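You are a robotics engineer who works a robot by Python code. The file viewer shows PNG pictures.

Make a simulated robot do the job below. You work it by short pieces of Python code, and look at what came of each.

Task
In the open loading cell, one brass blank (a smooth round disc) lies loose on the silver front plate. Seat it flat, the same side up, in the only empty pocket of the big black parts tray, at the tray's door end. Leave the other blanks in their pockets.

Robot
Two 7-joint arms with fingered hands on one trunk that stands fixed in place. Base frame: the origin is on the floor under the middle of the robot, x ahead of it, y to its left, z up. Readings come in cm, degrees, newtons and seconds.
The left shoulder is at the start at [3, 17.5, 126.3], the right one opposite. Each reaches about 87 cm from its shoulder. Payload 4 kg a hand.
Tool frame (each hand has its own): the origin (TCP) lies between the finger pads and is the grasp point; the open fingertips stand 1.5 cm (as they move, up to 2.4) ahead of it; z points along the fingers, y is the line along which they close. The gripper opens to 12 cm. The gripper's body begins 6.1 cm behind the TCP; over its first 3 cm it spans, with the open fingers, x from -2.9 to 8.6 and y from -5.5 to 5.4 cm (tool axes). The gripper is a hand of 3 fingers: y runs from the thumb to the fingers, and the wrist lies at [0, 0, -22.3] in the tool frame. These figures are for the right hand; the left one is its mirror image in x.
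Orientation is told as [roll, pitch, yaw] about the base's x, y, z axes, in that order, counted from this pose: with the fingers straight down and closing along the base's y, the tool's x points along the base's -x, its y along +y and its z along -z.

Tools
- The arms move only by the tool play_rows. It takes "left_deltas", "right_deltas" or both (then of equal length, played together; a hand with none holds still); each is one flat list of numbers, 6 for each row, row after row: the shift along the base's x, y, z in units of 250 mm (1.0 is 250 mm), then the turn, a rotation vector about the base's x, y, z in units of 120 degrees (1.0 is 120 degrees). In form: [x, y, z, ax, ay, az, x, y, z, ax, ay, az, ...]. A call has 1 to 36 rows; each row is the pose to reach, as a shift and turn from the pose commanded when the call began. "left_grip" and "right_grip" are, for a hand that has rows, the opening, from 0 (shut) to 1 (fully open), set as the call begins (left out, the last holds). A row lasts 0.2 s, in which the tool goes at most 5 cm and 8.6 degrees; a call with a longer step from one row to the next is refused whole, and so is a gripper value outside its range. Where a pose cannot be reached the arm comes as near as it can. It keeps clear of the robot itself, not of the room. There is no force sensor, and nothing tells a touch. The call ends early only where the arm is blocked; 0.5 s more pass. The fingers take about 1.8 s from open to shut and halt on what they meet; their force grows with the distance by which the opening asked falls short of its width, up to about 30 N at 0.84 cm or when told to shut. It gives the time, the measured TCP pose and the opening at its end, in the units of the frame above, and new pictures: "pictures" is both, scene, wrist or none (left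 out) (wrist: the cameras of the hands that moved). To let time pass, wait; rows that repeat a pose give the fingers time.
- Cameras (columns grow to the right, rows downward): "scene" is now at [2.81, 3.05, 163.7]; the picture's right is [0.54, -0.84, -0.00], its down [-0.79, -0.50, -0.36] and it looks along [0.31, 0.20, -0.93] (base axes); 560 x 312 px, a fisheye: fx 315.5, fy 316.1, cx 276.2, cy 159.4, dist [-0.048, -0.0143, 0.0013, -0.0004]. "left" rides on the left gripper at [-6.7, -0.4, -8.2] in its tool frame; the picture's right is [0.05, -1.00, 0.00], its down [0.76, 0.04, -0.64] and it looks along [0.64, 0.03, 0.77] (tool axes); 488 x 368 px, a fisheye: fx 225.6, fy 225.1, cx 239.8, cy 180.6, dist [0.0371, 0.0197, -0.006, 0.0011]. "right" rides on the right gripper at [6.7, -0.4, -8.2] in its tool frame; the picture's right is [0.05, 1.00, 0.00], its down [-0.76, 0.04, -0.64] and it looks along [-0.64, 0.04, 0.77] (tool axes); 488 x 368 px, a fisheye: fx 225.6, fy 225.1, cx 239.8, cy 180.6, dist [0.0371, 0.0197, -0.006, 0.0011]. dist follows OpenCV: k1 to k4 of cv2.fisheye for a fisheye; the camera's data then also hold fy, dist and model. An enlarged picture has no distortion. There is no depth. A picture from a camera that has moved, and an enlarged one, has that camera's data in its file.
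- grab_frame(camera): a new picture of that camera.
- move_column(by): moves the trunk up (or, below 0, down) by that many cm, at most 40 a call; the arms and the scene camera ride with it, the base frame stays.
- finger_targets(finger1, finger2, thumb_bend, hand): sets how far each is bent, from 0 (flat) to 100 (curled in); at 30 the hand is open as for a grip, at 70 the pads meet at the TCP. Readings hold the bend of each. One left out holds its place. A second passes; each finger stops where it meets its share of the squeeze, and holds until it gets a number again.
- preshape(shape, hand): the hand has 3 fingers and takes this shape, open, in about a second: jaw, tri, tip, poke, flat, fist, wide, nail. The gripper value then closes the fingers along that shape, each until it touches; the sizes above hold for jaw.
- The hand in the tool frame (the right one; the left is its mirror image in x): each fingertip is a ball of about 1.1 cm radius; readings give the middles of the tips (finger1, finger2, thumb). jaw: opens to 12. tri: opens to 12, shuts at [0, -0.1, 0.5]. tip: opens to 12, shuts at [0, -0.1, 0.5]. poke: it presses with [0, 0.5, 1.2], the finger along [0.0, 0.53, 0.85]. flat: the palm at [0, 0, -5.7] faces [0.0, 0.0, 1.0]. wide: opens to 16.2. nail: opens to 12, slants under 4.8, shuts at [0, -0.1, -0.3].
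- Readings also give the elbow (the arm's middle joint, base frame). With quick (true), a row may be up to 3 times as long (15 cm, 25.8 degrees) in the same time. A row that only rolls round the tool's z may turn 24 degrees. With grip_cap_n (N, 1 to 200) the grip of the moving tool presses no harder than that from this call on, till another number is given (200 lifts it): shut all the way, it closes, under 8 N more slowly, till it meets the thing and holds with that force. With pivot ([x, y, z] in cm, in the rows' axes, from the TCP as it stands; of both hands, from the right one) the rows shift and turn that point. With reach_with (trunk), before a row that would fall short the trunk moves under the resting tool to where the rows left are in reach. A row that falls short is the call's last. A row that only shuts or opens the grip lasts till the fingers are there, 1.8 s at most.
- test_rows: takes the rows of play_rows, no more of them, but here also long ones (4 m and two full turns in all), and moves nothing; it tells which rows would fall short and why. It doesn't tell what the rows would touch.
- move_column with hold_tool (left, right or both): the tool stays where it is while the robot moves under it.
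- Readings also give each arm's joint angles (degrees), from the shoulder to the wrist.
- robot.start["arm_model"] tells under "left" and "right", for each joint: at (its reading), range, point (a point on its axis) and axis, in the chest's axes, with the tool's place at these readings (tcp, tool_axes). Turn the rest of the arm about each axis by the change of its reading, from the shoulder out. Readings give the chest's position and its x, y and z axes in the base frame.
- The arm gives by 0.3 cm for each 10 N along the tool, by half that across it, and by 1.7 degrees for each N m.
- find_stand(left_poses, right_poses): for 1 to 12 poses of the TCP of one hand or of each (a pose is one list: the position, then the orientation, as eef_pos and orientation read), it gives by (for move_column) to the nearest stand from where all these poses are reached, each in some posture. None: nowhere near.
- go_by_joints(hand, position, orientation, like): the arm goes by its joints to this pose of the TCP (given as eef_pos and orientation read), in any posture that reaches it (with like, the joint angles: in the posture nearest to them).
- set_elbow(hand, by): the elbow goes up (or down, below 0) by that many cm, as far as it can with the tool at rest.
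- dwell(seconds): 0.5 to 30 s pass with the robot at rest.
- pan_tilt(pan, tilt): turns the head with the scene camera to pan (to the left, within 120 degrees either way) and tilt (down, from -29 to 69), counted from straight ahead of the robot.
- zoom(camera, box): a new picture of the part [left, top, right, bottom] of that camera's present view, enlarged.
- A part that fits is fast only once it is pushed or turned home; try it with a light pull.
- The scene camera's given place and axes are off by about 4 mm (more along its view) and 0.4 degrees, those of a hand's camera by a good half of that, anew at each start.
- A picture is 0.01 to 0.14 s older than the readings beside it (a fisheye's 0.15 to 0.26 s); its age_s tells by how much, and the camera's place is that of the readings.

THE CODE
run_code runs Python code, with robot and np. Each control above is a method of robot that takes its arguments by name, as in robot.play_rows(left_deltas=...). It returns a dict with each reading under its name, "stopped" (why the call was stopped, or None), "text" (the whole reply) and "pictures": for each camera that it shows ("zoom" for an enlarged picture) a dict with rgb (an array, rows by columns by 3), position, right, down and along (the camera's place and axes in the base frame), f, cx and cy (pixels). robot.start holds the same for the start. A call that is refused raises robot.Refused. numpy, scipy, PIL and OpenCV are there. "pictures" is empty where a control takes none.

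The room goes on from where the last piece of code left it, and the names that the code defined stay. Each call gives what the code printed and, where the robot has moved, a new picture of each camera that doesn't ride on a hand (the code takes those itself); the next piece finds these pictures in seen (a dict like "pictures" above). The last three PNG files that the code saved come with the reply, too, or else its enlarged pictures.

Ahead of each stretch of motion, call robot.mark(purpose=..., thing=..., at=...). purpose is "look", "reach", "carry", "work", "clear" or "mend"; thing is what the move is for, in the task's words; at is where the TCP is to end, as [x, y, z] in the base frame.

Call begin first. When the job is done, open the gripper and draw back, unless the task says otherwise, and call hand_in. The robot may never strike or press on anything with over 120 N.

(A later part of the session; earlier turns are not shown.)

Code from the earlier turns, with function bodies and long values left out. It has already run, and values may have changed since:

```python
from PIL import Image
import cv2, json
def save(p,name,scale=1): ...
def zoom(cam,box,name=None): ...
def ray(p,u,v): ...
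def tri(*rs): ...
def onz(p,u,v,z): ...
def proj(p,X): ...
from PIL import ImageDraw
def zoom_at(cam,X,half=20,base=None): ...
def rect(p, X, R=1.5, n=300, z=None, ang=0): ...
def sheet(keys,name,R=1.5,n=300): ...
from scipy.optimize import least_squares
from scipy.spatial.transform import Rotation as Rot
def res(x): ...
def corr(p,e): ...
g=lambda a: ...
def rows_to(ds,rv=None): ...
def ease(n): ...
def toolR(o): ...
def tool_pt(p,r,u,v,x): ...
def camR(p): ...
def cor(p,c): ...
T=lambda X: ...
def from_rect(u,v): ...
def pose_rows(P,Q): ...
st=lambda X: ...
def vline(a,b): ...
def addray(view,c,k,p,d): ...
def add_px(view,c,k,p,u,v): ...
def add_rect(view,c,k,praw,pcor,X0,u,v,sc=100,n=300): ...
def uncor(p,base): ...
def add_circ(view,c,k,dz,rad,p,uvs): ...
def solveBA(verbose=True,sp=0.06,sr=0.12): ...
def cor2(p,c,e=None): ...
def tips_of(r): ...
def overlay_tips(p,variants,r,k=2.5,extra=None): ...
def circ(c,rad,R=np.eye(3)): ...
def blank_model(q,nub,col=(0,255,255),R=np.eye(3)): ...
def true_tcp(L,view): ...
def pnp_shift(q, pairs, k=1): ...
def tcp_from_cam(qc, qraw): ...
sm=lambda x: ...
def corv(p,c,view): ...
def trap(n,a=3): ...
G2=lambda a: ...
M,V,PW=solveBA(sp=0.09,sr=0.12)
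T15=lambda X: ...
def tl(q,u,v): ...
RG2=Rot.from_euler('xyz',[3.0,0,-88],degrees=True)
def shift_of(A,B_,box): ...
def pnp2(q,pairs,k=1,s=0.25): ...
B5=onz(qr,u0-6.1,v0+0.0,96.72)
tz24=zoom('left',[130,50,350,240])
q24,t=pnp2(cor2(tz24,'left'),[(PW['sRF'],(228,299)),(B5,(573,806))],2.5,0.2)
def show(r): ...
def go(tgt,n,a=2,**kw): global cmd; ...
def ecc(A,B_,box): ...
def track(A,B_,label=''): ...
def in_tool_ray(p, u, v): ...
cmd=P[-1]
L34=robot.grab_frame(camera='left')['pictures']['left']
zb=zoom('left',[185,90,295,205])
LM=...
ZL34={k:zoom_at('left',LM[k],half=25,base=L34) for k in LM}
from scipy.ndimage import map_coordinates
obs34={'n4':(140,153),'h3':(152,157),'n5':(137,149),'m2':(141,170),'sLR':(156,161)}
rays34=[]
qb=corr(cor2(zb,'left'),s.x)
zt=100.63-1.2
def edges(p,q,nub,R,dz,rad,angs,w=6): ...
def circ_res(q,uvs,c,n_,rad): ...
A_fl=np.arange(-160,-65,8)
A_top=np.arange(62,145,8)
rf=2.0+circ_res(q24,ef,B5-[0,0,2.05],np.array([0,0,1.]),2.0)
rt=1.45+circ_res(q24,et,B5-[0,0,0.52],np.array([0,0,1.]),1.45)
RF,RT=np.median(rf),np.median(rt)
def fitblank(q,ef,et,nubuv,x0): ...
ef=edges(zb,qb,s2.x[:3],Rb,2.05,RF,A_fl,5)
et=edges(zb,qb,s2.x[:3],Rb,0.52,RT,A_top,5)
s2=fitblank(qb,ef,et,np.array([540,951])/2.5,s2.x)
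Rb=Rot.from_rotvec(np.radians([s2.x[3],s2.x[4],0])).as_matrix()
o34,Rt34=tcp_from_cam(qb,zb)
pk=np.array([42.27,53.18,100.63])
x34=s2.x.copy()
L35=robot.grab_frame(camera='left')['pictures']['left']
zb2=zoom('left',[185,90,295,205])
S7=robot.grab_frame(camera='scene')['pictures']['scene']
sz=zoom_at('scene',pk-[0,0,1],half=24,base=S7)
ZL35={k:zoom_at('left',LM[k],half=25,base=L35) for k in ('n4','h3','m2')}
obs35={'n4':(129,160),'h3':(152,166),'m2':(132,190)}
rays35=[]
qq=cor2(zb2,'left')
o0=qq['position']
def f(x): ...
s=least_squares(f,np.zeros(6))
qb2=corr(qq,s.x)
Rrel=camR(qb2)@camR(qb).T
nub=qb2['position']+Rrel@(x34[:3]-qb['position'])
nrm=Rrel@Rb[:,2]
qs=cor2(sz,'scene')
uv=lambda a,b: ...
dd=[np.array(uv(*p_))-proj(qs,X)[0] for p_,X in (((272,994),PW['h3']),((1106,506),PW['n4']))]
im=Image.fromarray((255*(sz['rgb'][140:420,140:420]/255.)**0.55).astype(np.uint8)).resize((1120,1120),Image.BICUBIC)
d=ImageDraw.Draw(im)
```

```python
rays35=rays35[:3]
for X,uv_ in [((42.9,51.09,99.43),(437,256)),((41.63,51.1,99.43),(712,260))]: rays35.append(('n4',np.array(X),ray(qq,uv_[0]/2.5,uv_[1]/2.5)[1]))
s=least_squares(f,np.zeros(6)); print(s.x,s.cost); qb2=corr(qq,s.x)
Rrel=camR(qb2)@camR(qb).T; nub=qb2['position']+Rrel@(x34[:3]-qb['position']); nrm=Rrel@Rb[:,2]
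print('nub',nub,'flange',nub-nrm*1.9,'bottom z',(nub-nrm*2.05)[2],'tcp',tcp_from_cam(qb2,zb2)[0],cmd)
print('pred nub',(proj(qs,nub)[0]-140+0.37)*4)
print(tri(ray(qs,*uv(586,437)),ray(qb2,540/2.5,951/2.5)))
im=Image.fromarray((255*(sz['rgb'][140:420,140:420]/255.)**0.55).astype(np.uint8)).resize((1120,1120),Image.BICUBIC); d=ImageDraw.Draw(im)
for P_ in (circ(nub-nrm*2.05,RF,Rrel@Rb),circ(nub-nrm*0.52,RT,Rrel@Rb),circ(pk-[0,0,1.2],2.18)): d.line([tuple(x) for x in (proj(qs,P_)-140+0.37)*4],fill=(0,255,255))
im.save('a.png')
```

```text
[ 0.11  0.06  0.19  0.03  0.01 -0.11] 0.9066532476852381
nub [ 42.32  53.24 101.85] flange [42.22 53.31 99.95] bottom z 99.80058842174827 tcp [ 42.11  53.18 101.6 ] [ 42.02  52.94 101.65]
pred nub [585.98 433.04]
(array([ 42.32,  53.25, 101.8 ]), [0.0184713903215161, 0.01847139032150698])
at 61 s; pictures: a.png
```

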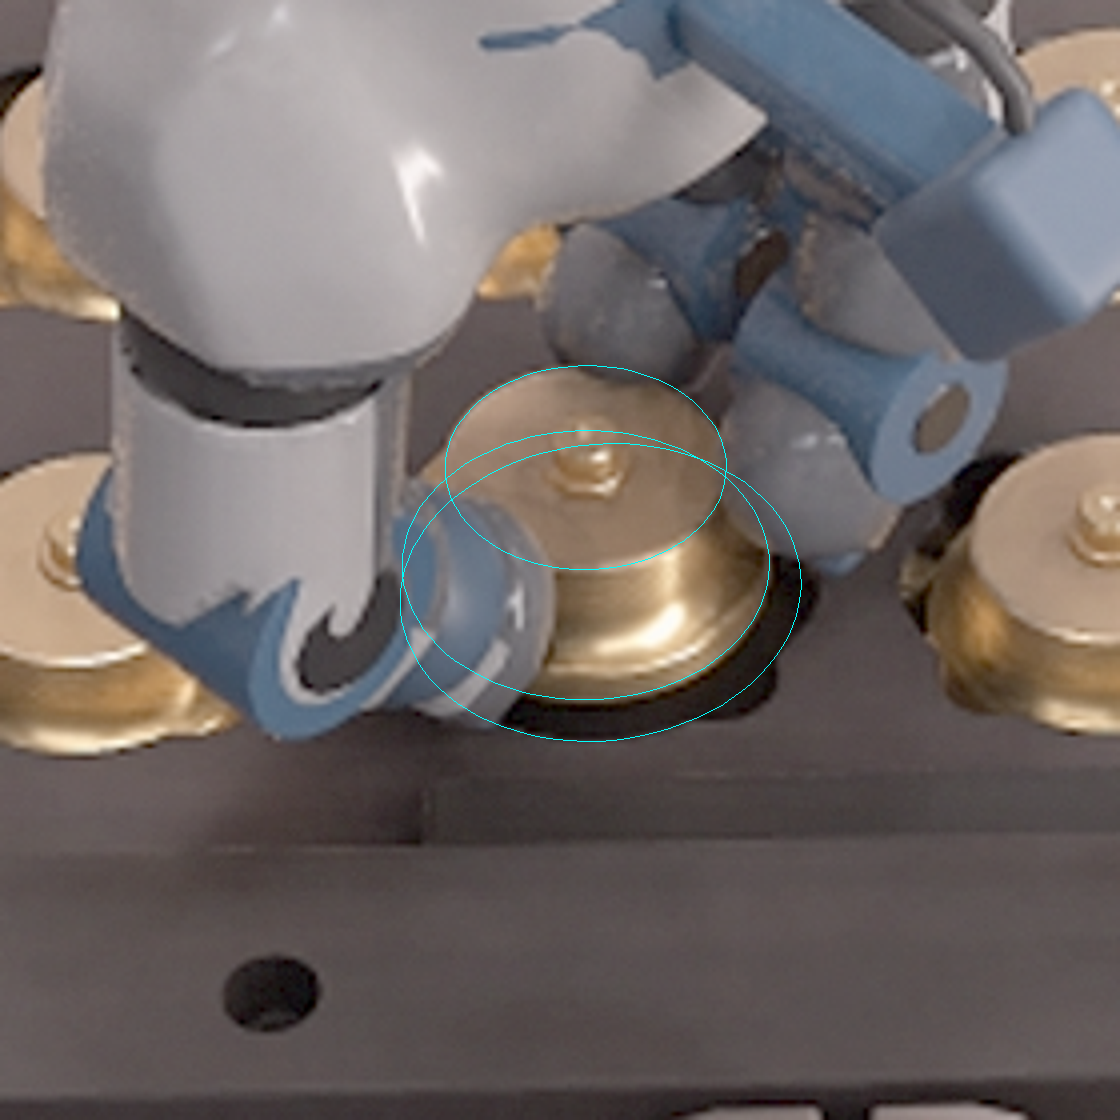

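```python
P=[cmd+d_ for d_ in ([0.03,-0.1,-0.05],[0.05,-0.17,-0.15],[0.05,-0.17,-0.35],[0.05,-0.17,-0.52],[0.05,-0.17,-0.6])]
r36=robot.play_rows(left_deltas=pose_rows(P,[RG2]*len(P)),pictures='none'); cmd=P[-1]; show(r36)
L36=robot.grab_frame(camera='left')['pictures']['left']
zb3=zoom('left',[185,90,295,205]); Image.fromarray((255*(zb3['rgb']/255.)**0.55).astype(np.uint8)).resize((1220,1220),Image.BICUBIC).save('a.png')
sz2=zoom_at('scene',pk-[0,0,1],half=24,base=S7); Image.fromarray((255*(sz2['rgb'][140:420,140:420]/255.)**0.55).astype(np.uint8)).resize((1120,1120),Image.BICUBIC).save('b.png')
ZL36={k:zoom_at('left',LM[k],half=25,base=L36) for k in ('n4','h3','m2')}
Image.fromarray(np.hstack([g(rect(cor2(ZL36[k],'left'),LM[k],1.5,300)) for k in ZL36])).save('c.png')
```

```text
62.2 [42.07, 52.82, 101.1] [2.8, -0.1, -88.1] None 2.12 [65.0, 63.0, 63.0] [[-1.45, 1.79, 0.4], [1.54, 2.16, 0.53], [0.04, -2.1, 0.33]]
at 62 s; pictures: scene, a.png, b.png, c.png
```

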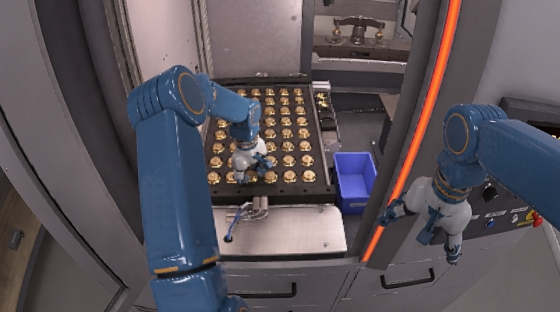

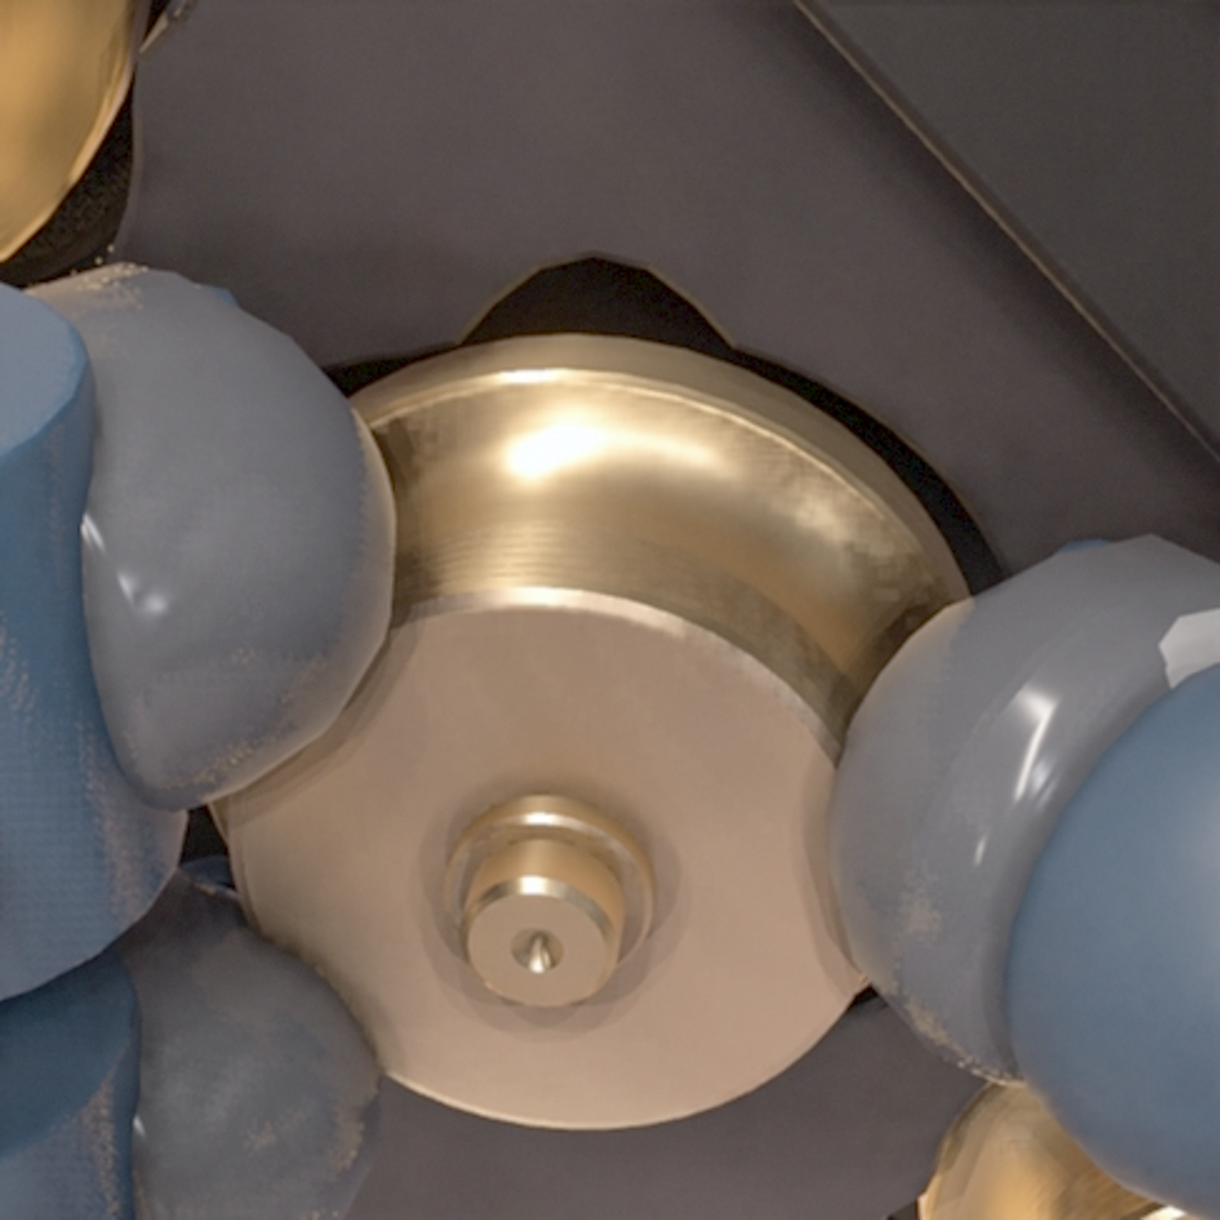

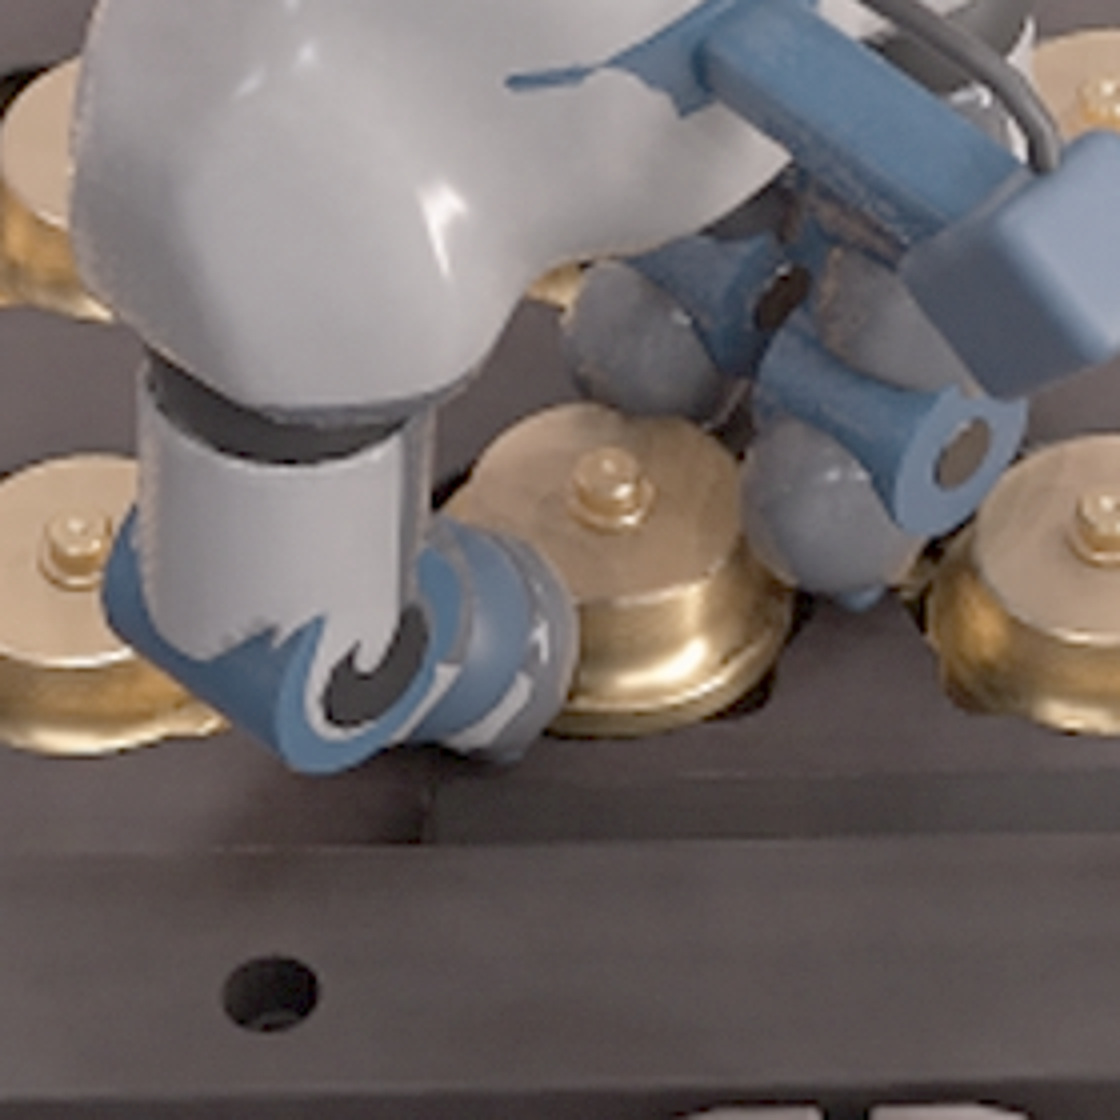

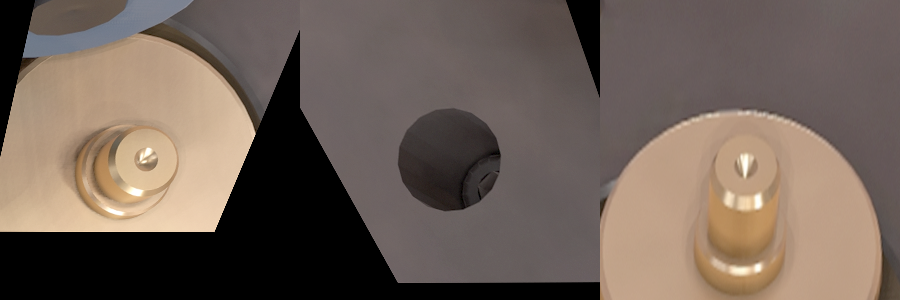

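```python
def locate(ZL,obs,zbx,cusps):
    rs=[]
    for k,(u,v) in obs.items():
        q_=cor2(ZL[k],'left'); X=LM[k]+[(u-150)/100,-(v-150)/100,0]; d=X-q_['position']; rs.append((k,LM[k],d/np.linalg.norm(d)))
    q_=cor2(zbx,'left')
    for X,uv_ in zip([(42.9,51.09,99.43),(41.63,51.1,99.43)],cusps): rs.append(('n4',np.array(X),ray(q_,uv_[0]/2.5,uv_[1]/2.5)[1]))
    o0=q_['position']
    def f(x):
        R=Rot.from_rotvec(np.radians(x[3:])); return np.r_[np.concatenate([np.cross(X-o0-x[:3],R.apply(d))/(0.02 if k in('n4','h3') else 0.05) for k,X,d in rs]),x[:3]/0.2,x[3:]/0.2]
    s=least_squares(f,np.zeros(6)); print(s.x,s.cost); return corr(q_,s.x)
qb3=locate(ZL36,{'n4':(146,159),'h3':(149,159),'m2':(145,166)},zb3,[(460,342),(735,346)])
Rrel=camR(qb3)@camR(qb).T; nub=qb3['position']+Rrel@(x34[:3]-qb['position']); nrm=Rrel@Rb[:,2]
print('nub',nub,'flange',nub-nrm*1.9,'bottom z',(nub-nrm*2.05)[2],'tcp',tcp_from_cam(qb3,zb3)[0],cmd)
```

```text
[ 0.01  0.08  0.03  0.03 -0.05 -0.02] 1.1180842891875922
nub [ 42.45  53.04 101.35] flange [42.36 53.12 99.46] bottom z 99.30544036509905 tcp [ 42.24  52.99 101.1 ] [ 42.07  52.77 101.05]
at 62 s; pictures: none, as the robot has not moved
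```

```python
P=[cmd+d_ for d_ in ([-0.03,0.0,-0.14],[-0.05,0.0,-0.25])]
r37=robot.play_rows(left_deltas=pose_rows(P,[RG2]*len(P)),pictures='none'); cmd=P[-1]; show(r37)
zb4=zoom('left',[185,90,295,205]); Image.fromarray((255*(zb4['rgb']/255.)**0.55).astype(np.uint8)).resize((976,976),Image.BICUBIC).save('a.png')
sz3=zoom_at('scene',pk-[0,0,1],half=24,base=S7); Image.fromarray((255*(sz3['rgb'][140:420,140:420]/255.)**0.55).astype(np.uint8)).resize((840,840),Image.BICUBIC).save('b.png')
```

```text
62.7 [42.05, 52.82, 101.07] [2.7, 0.0, -88.1] None 2.12 [66.0, 62.0, 63.0] [[-1.45, 1.79, 0.4], [1.54, 2.16, 0.53], [0.04, -2.1, 0.33]]
at 63 s; pictures: scene, a.png, b.png
```

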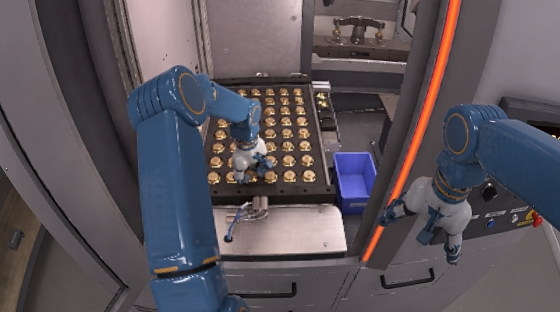

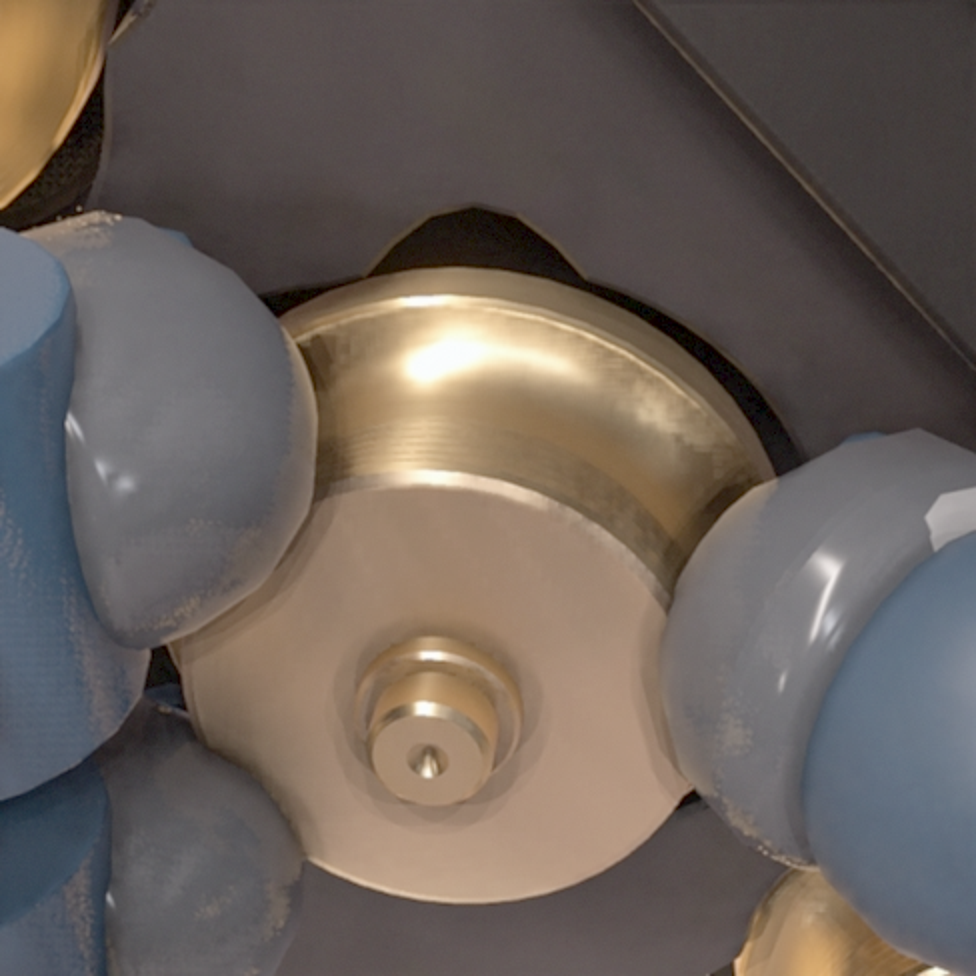

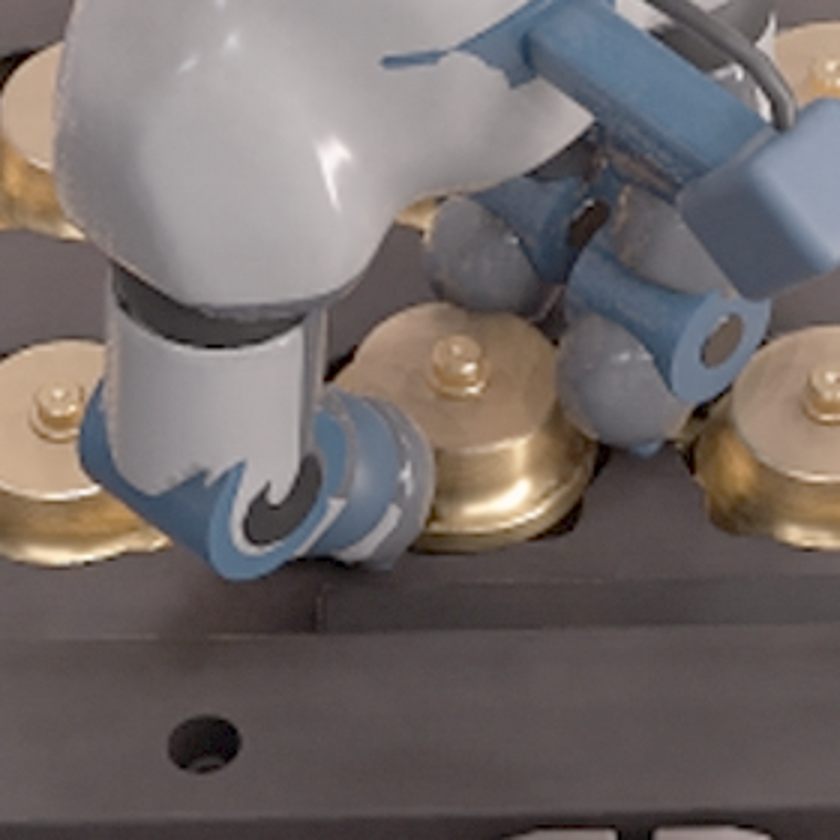

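```python
robot.mark(purpose='clear',thing='the brass blank in its pocket',at=[42.0,52.8,101.1])
P=[cmd+[0,0,0.2],cmd+[0,0,0.25]]
r38=robot.play_rows(left_deltas=pose_rows(P,[RG2]*len(P)),left_grip=3.2/12,pictures='none'); cmd=P[-1]; show(r38)
zb5=zoom('left',[185,90,295,205]); Image.fromarray((255*(zb5['rgb']/255.)**0.55).astype(np.uint8)).resize((976,976),Image.BICUBIC).save('a.png')
sz4=zoom_at('scene',pk-[0,0,1],half=24,base=S7); Image.fromarray((255*(sz4['rgb'][140:420,140:420]/255.)**0.55).astype(np.uint8)).resize((840,840),Image.BICUBIC).save('b.png')
```

```text
63.6 [42.13, 52.88, 101.04] [2.8, -0.1, -88.1] None 2.77 [64.0, 60.0, 61.0] [[-1.44, 2.1, 0.38], [1.59, 2.47, 0.51], [-0.03, -2.5, 0.22]]
at 64 s; pictures: scene, a.png, b.png
```

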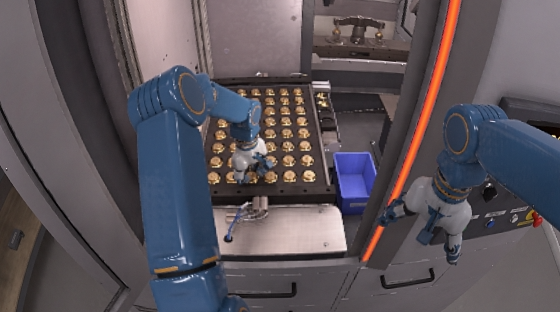

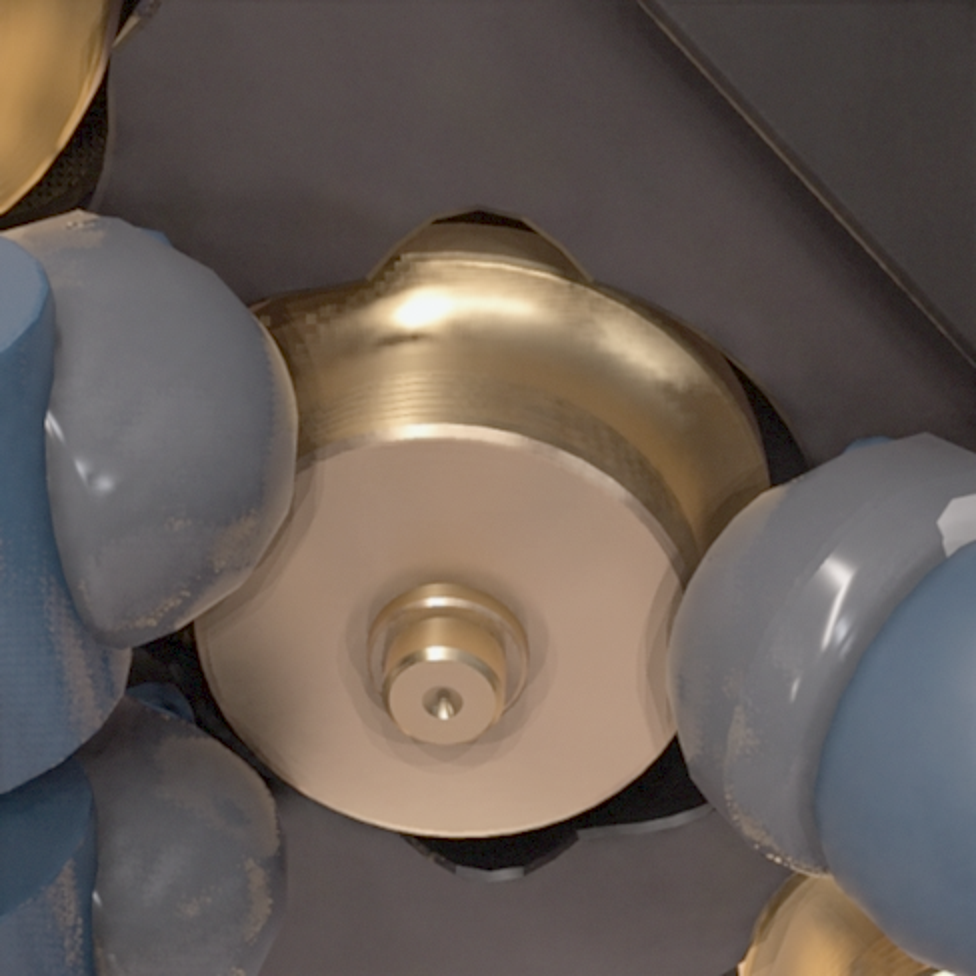

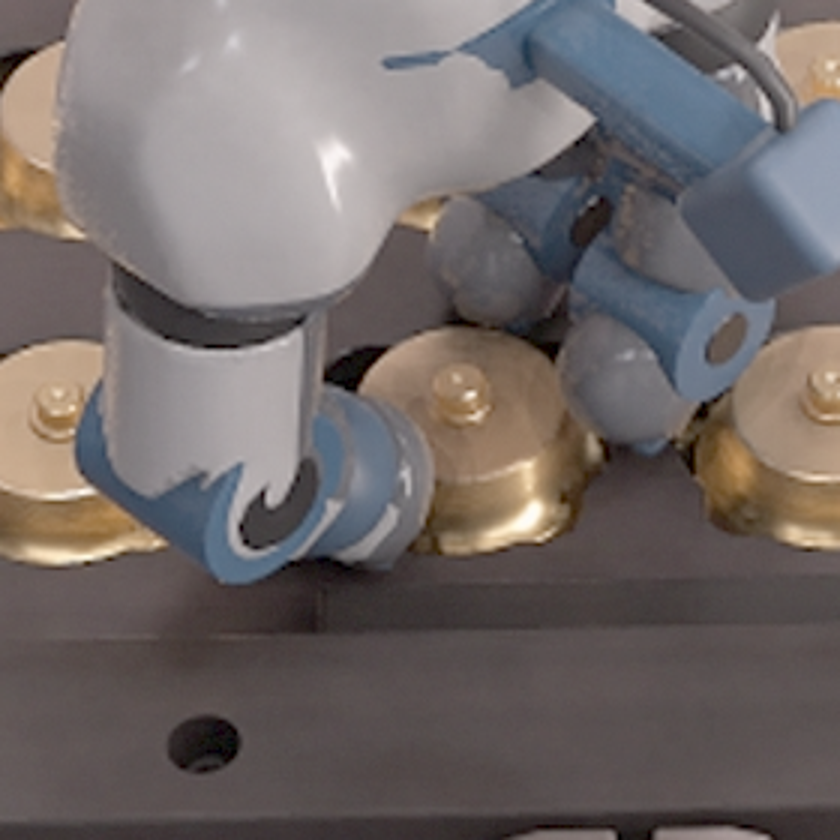

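```python
robot.mark(purpose='clear',thing='the brass blank in its pocket',at=[35.4,43.0,122.0])
P=[cmd+[0,0,h] for h in (0.4,1.3,2.8,4.3,5.0)]
r39=robot.play_rows(left_deltas=pose_rows(P,[RG2]*len(P)),pictures='none'); cmd=P[-1]; show(r39)
L39=robot.grab_frame(camera='left')['pictures']['left']; save(L39,'a.png',2)
zb6=zoom_at('left',pk-[0,0,1],half=45,base=L39); Image.fromarray(g(zb6['rgb'])).resize((976,976),Image.BICUBIC).save('b.png')
sz5=zoom_at('scene',pk-[0,0,1],half=24,base=S7); Image.fromarray(g(sz5['rgb'])).resize((1120,1120),Image.BICUBIC).save('c.png')
```

```text
65.0 [42.03, 52.87, 105.92] [2.9, -0.1, -88.0] None 3.25 [60.0, 59.0, 59.0] [[-1.52, 2.64, 0.46], [1.63, 2.69, 0.5], [-0.04, -2.76, 0.32]]
at 65 s; pictures: scene, a.png, b.png, c.png
```

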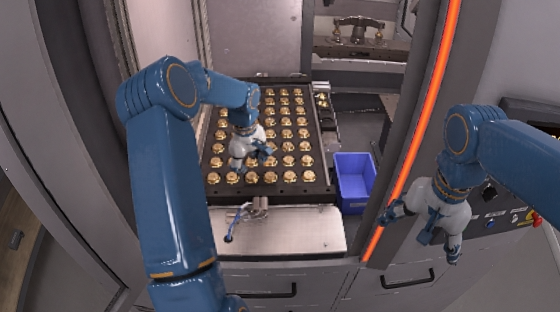

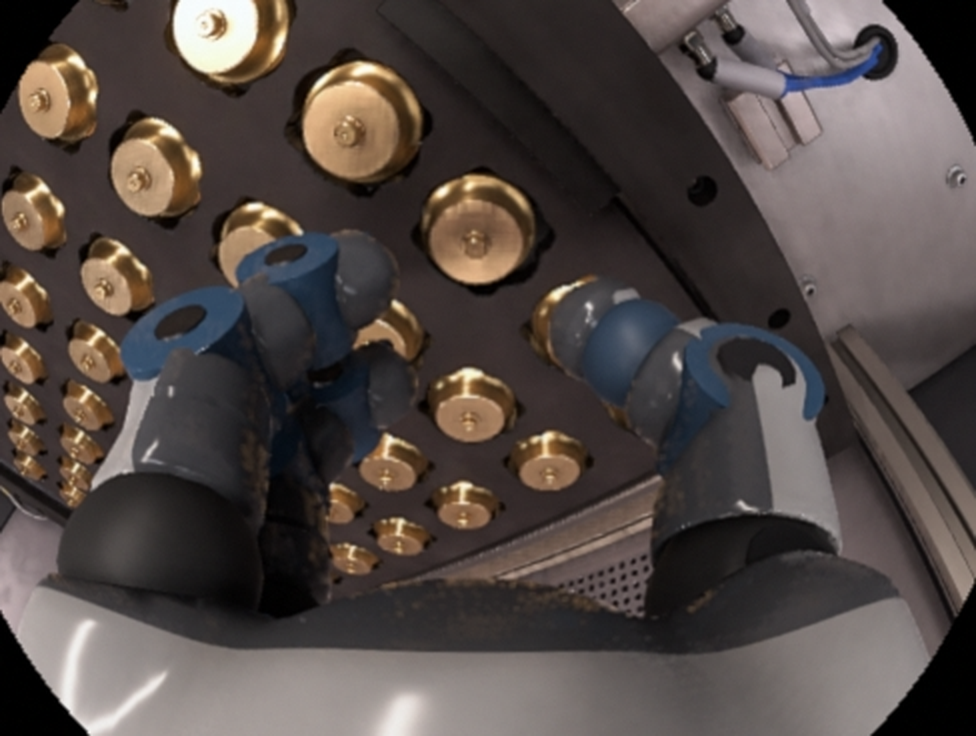

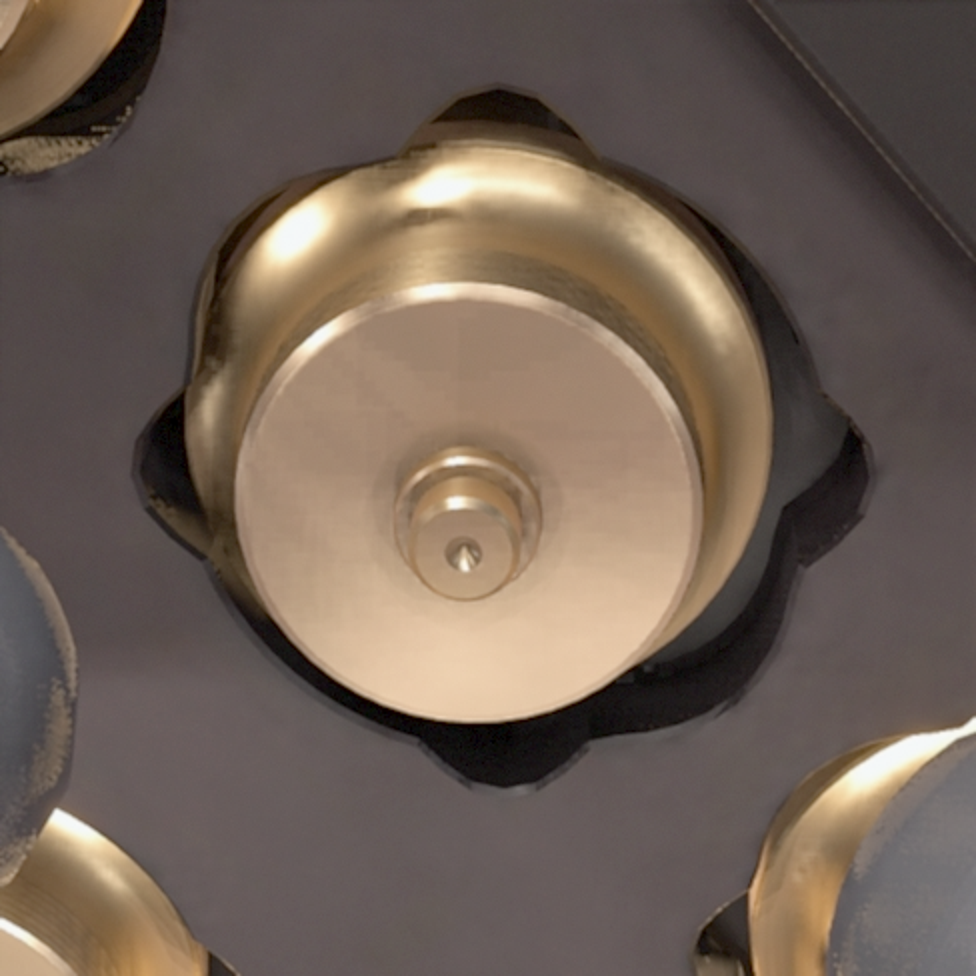

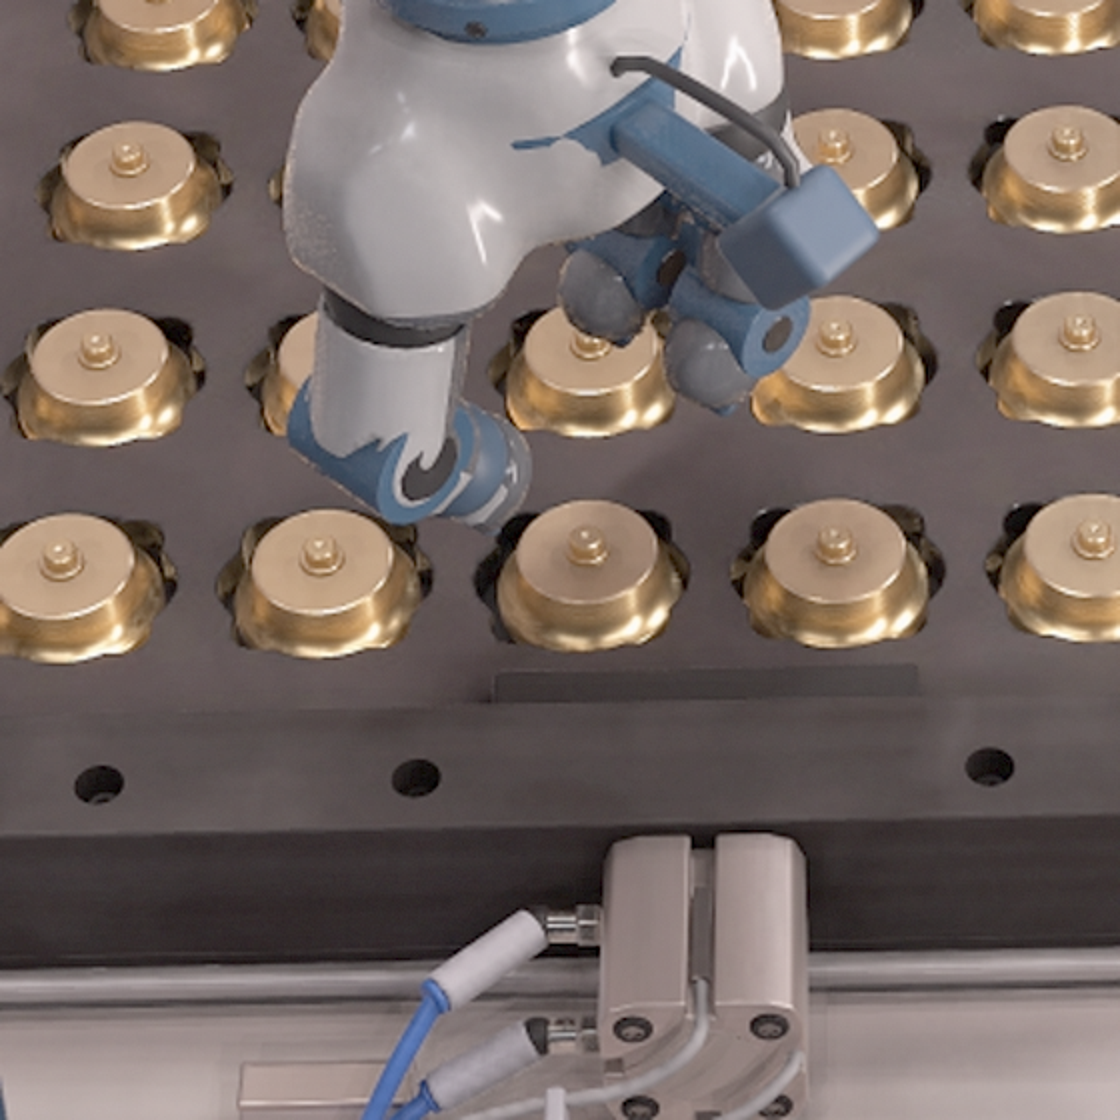

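```python
q_=cor2(zb6,'left'); rs=[]
for X,uv_ in [((42.9,51.09,99.43),(402,155)),((41.63,51.1,99.43),(598,160)),((40.19,52.54,99.43),(823,392)),((40.19,53.82,99.43),(805,567)),((44.35,53.82,99.43),(206,560)),((44.35,52.54,99.43),(186,385))]: rs.append((np.array(X),ray(q_,uv_[0]/2,uv_[1]/2)[1]))
Lc=cor2(L39,'left')
for X,uv_ in [(PW['n4'],(346,133)),(PW['h3'],(702,190)),(LM['m2'],(469,423))]: rs.append((X,ray(Lc,uv_[0]/2-0.25,uv_[1]/2-0.25)[1]))
o0=q_['position']
def f(x):
    R=Rot.from_rotvec(np.radians(x[3:])); return np.r_[np.concatenate([np.cross(X-o0-x[:3],R.apply(d))/0.03 for X,d in rs]),x[:3]/0.2,x[3:]/0.2]
s=least_squares(f,np.zeros(6)); print(s.x,s.cost); q6=corr(q_,s.x)
qs5=cor2(sz5,'scene'); dd=[np.array(p_)/2-proj(qs5,X)[0] for p_,X in (((320,546),PW['n2']),((837,535),PW['n4']))]; print(dd)
qs5['cx']+=np.mean(dd,0)[0]; qs5['cy']+=np.mean(dd,0)[1]
X,e=tri(ray(qs5,588/2,538/2),ray(q6,463/2,555/2)); print('nub',X,e,'neighbours z',PW['n2'][2],PW['n4'][2],'pocket',pk)
et=np.array([(235,490),(262,605),(330,680),(400,712),(480,723),(560,708),(640,663),(690,590),(705,500),(455,283),(350,315),(270,385),(570,305),(660,378)])/2
ef2=np.array([(773,440),(755,325),(700,235),(745,560),(690,625),(186,420)])/2
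def f2(x):
    n_=Rot.from_rotvec(np.radians([x[3],x[4],0])).apply([0,0,1.])
    return np.r_[circ_res(q6,et,x[:3]-n_*0.56,n_,RT)/0.01,circ_res(q6,ef2,x[:3]-n_*1.72,n_,2.0)/0.02,(proj(q6,x[:3])[0]-np.array([463,555])/2)/0.7]
s3=least_squares(f2,np.r_[X,0,0]); print('fit nub, tilt',s3.x,s3.cost)
```

```text
[ 0.18 -0.14 -0.08  0.32 -0.08 -0.01] 24.691040192493038
[array([2.73, 1.84]), array([2.7 , 2.09])]
nub [ 42.49  53.2  100.55] [0.04326208946284435, 0.04326208946282605] neighbours z 100.63159326481026 100.62457344737152 pocket [ 42.27  53.18 100.63]
fit nub, tilt [ 42.43  53.02 101.03   0.95  -0.1 ] 12.890181392851874
at 65 s; pictures: none, as the robot has not moved
```

```python
ks39=['n4','h3','n5','m2','m4','sLR']
ZL39={k:zoom_at('left',LM[k],half=25,base=L39) for k in ks39}
ims=[g(rect(cor2(ZL39[k],'left'),LM[k],1.5,300)) for k in ks39]
Image.fromarray(np.vstack([np.hstack(ims[:3]),np.hstack(ims[3:])])).save('a.png')
Image.fromarray(g(rect(cor2(zb6,'left'),pk,3,900,z=100.63))).save('b.png')
```

```text
at 65 s; pictures: a.png, b.png
```

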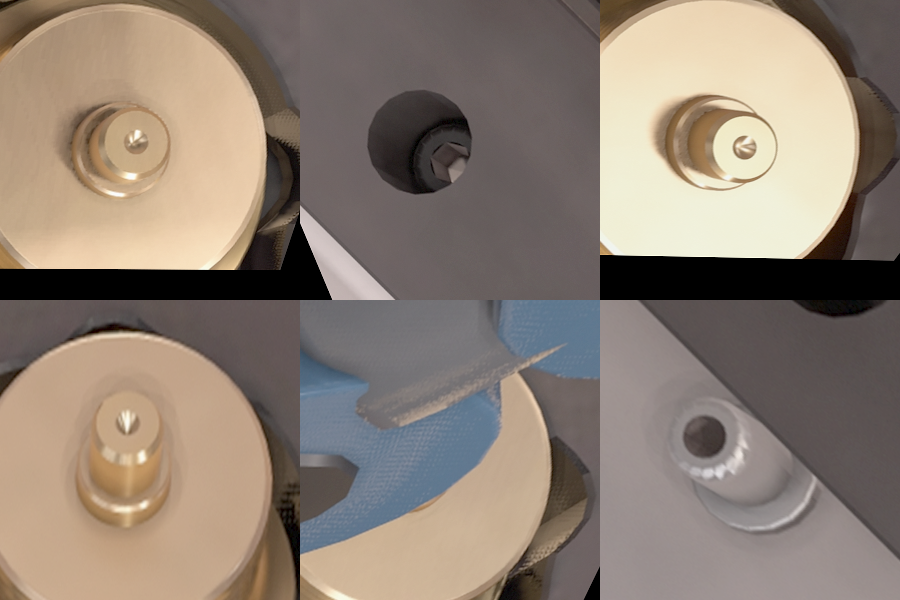

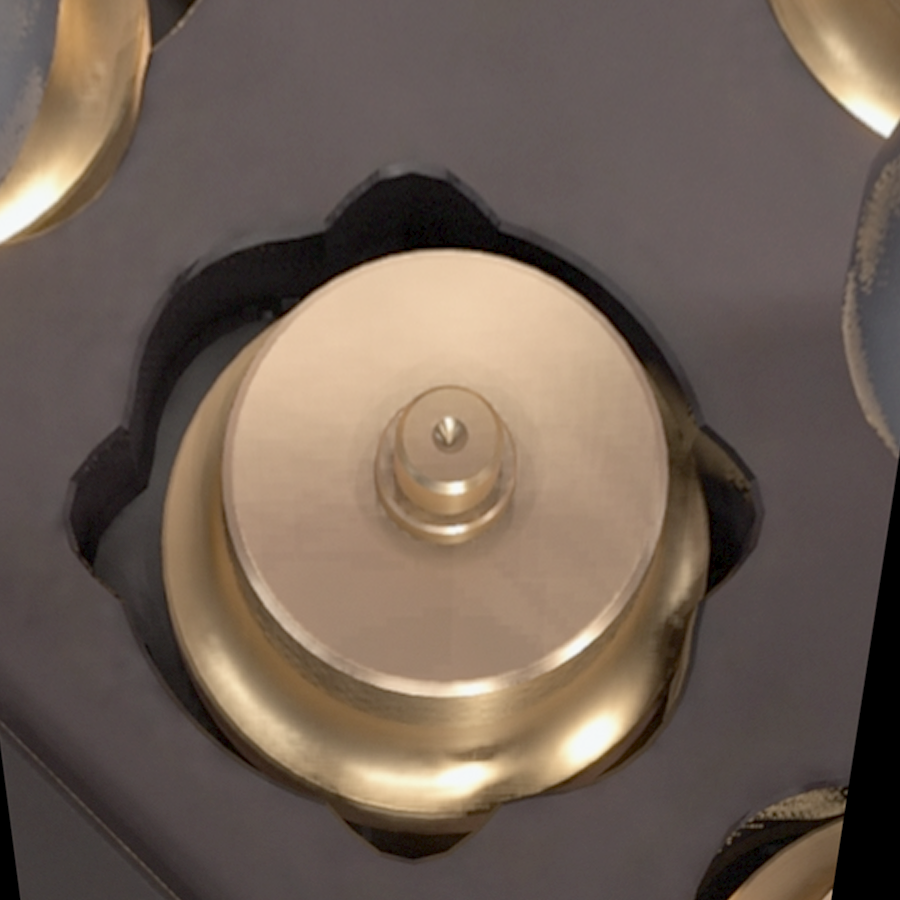

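```python
rs=[]
for k,(u,v) in {'n4':(136,140),'h3':(120,142),'n5':(145,147),'m2':(127,122),'sLR':(104,137)}.items():
    qx=cor2(ZL39[k],'left'); X=LM[k]+[(u-150)/100,-(v-150)/100,0]; d=X-qx['position']; rs.append((LM[k],d/np.linalg.norm(d)))
s=least_squares(f,np.zeros(6)); print(s.x,s.cost); q6=corr(q_,s.x)
X,e=tri(ray(qs5,588/2,538/2),ray(q6,463/2,555/2)); print('nub',X,e)
s3=least_squares(f2,np.r_[X,0,0]); print('fit nub, tilt',s3.x,s3.cost)
print('top face radius if seated',RT+circ_res(q6,et,np.r_[X[:2],100.63-0.56],np.array([0,0,1.]),RT))
R8=robot.grab_frame(camera='right')['pictures']['right']
rz=zoom_at('right',pk-[0,0,1],half=24,base=R8); Image.fromarray(g(rz['rgb'])).resize((976,976),Image.BICUBIC).save('a.png')
```

```text
[ 0.18 -0.03 -0.21 -0.01 -0.08 -0.16] 1.7927348570025026
nub [ 42.48  53.16 100.57] [0.01953963365113882, 0.01953963365113645]
fit nub, tilt [ 42.45  53.05 100.86   0.61  -0.1 ] 12.890181393917024
top face radius if seated [1.52 1.54 1.55 1.54 1.53 1.54 1.57 1.56 1.55 1.53 1.5  1.51 1.54 1.55]
at 65 s; pictures: a.png
```

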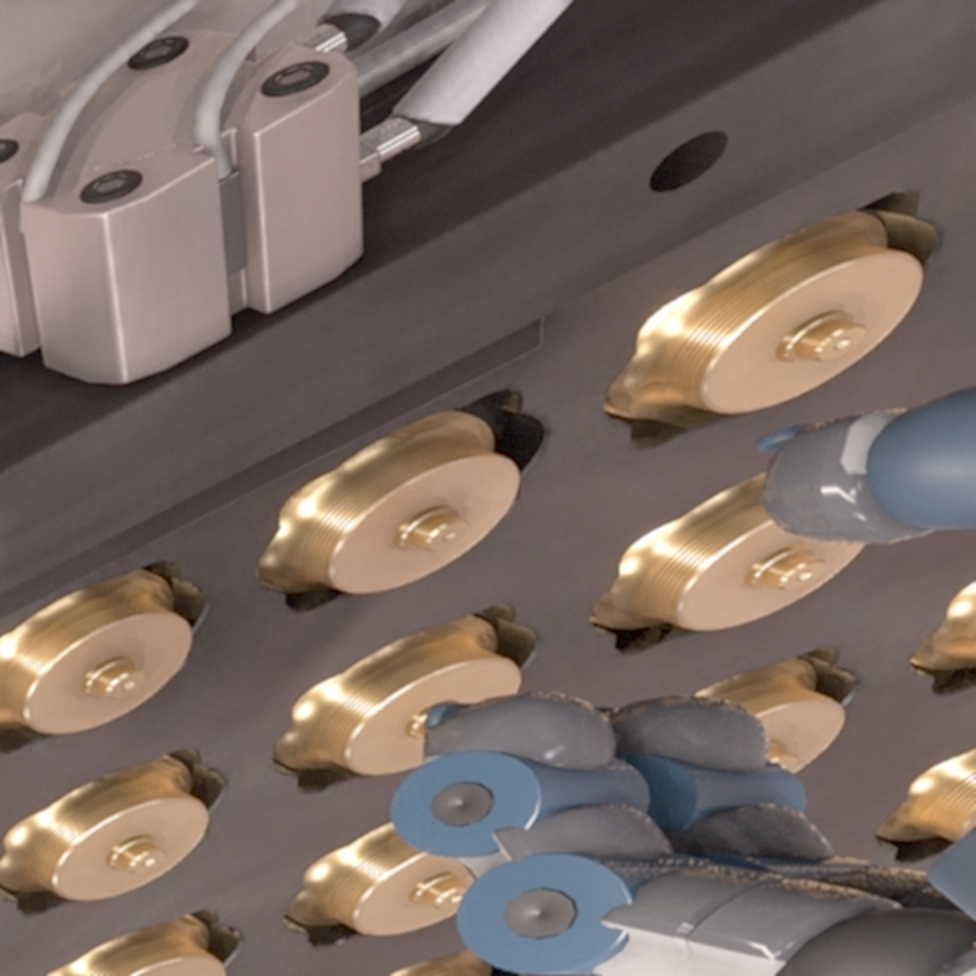

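```python
import inspect
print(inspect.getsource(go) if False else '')
print(cmd, RG2)
robot.mark(purpose="clear", thing="brass blank", at=[35.4,43,122])
p0=np.array(cmd,float)
p1=np.array([35.4,43,122.])
n=9
P=[]
for i in range(1,n+1):
    u=i/n
    s=3*u*u-2*u**3
    # rise first, then draw back
    sz=1-(1-s)**1.4
    sxy=s**1.6
    P.append([p0[0]+(p1[0]-p0[0])*sxy,p0[1]+(p1[1]-p0[1])*sxy,p0[2]+(p1[2]-p0[2])*sz])
P=np.array(P)
print(P.round(1), np.linalg.norm(np.diff(np.vstack([p0,P]),axis=0),axis=1).round(1))
rows=[]
for p in P:
    rows+=list((p-p0)/25.)+[0,0,0]
t=robot.test_rows(left_deltas=rows)
print(t['text'])
```

```text
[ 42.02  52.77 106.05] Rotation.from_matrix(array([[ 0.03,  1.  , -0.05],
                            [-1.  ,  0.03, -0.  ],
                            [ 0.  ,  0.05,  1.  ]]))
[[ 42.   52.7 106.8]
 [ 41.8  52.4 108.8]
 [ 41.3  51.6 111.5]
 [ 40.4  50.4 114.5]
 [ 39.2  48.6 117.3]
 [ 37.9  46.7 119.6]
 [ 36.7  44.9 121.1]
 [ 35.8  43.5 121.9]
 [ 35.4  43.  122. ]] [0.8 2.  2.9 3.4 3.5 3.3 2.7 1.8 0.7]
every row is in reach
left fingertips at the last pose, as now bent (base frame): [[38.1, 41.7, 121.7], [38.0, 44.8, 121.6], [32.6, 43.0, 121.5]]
at 65 s; pictures: scene
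```

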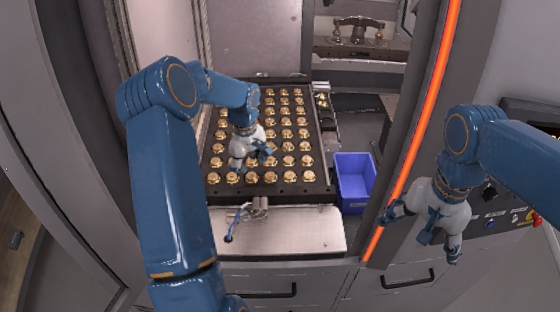

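```python
r=robot.play_rows(left_deltas=rows,left_grip=1.0,pictures="both")
print(r['text'])
cmd=p1.copy()
from PIL import Image
z=robot.zoom(camera="scene",box=[190,70,350,260])
Image.fromarray(z['pictures']['zoom']['rgb']).save('final_scene.png')
g=robot.grab_frame(camera="left")
Image.fromarray(g['pictures']['left']['rgb']).resize((976,736),Image.LANCZOS).save('final_left.png')
```

```text
time_s: 67.2
left_eef_pos: [35.51, 43.03, 122.04]
left_orientation: [2.9, 0.0, -88.0]
left_finger_gap: 11.92
left_shape: jaw
left_bend: [30.0, 30.0, 28.0]
left_fingertips: [[-1.46, 6.95, 0.41], [1.62, 7.08, 0.57], [-0.01, -7.22, 0.33]]
left_joint angles: [50.0, 4.4, 21.5, 106.4, -20.9, 58.6, -17.9]
left_elbow: [7.95, 31.99, 156.28]
right_eef_pos: [37.63, 5.17, 125.0]
right_orientation: [0.0, 0.0, 0.0]
right_finger_gap: 12.02
right_shape: jaw
right_bend: [30.0, 30.0, 30.0]
right_fingertips: [[1.5, 7.03, 0.53], [-1.5, 6.94, 0.5], [-0.02, -7.15, 0.27]]
right_joint angles: [-37.4, 27.0, 2.6, 101.1, -18.0, 66.2, -40.8]
right_elbow: [17.3, -16.36, 156.62]
left joints allow a turn about the tool's z of: [150.0, -190.0]
trunk travel left (down, up): [-32.5, 21.5]
chest position: [0.14, -0.06, 126.26]
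chest axes: [[1.0, 0.0, -0.0003], [0.0, 1.0, 0.0], [0.0003, 0.0, 1.0]]
head pan, tilt: [43.9, 44.9]
at 67 s; pictures: scene, final_scene.png, final_left.png
```

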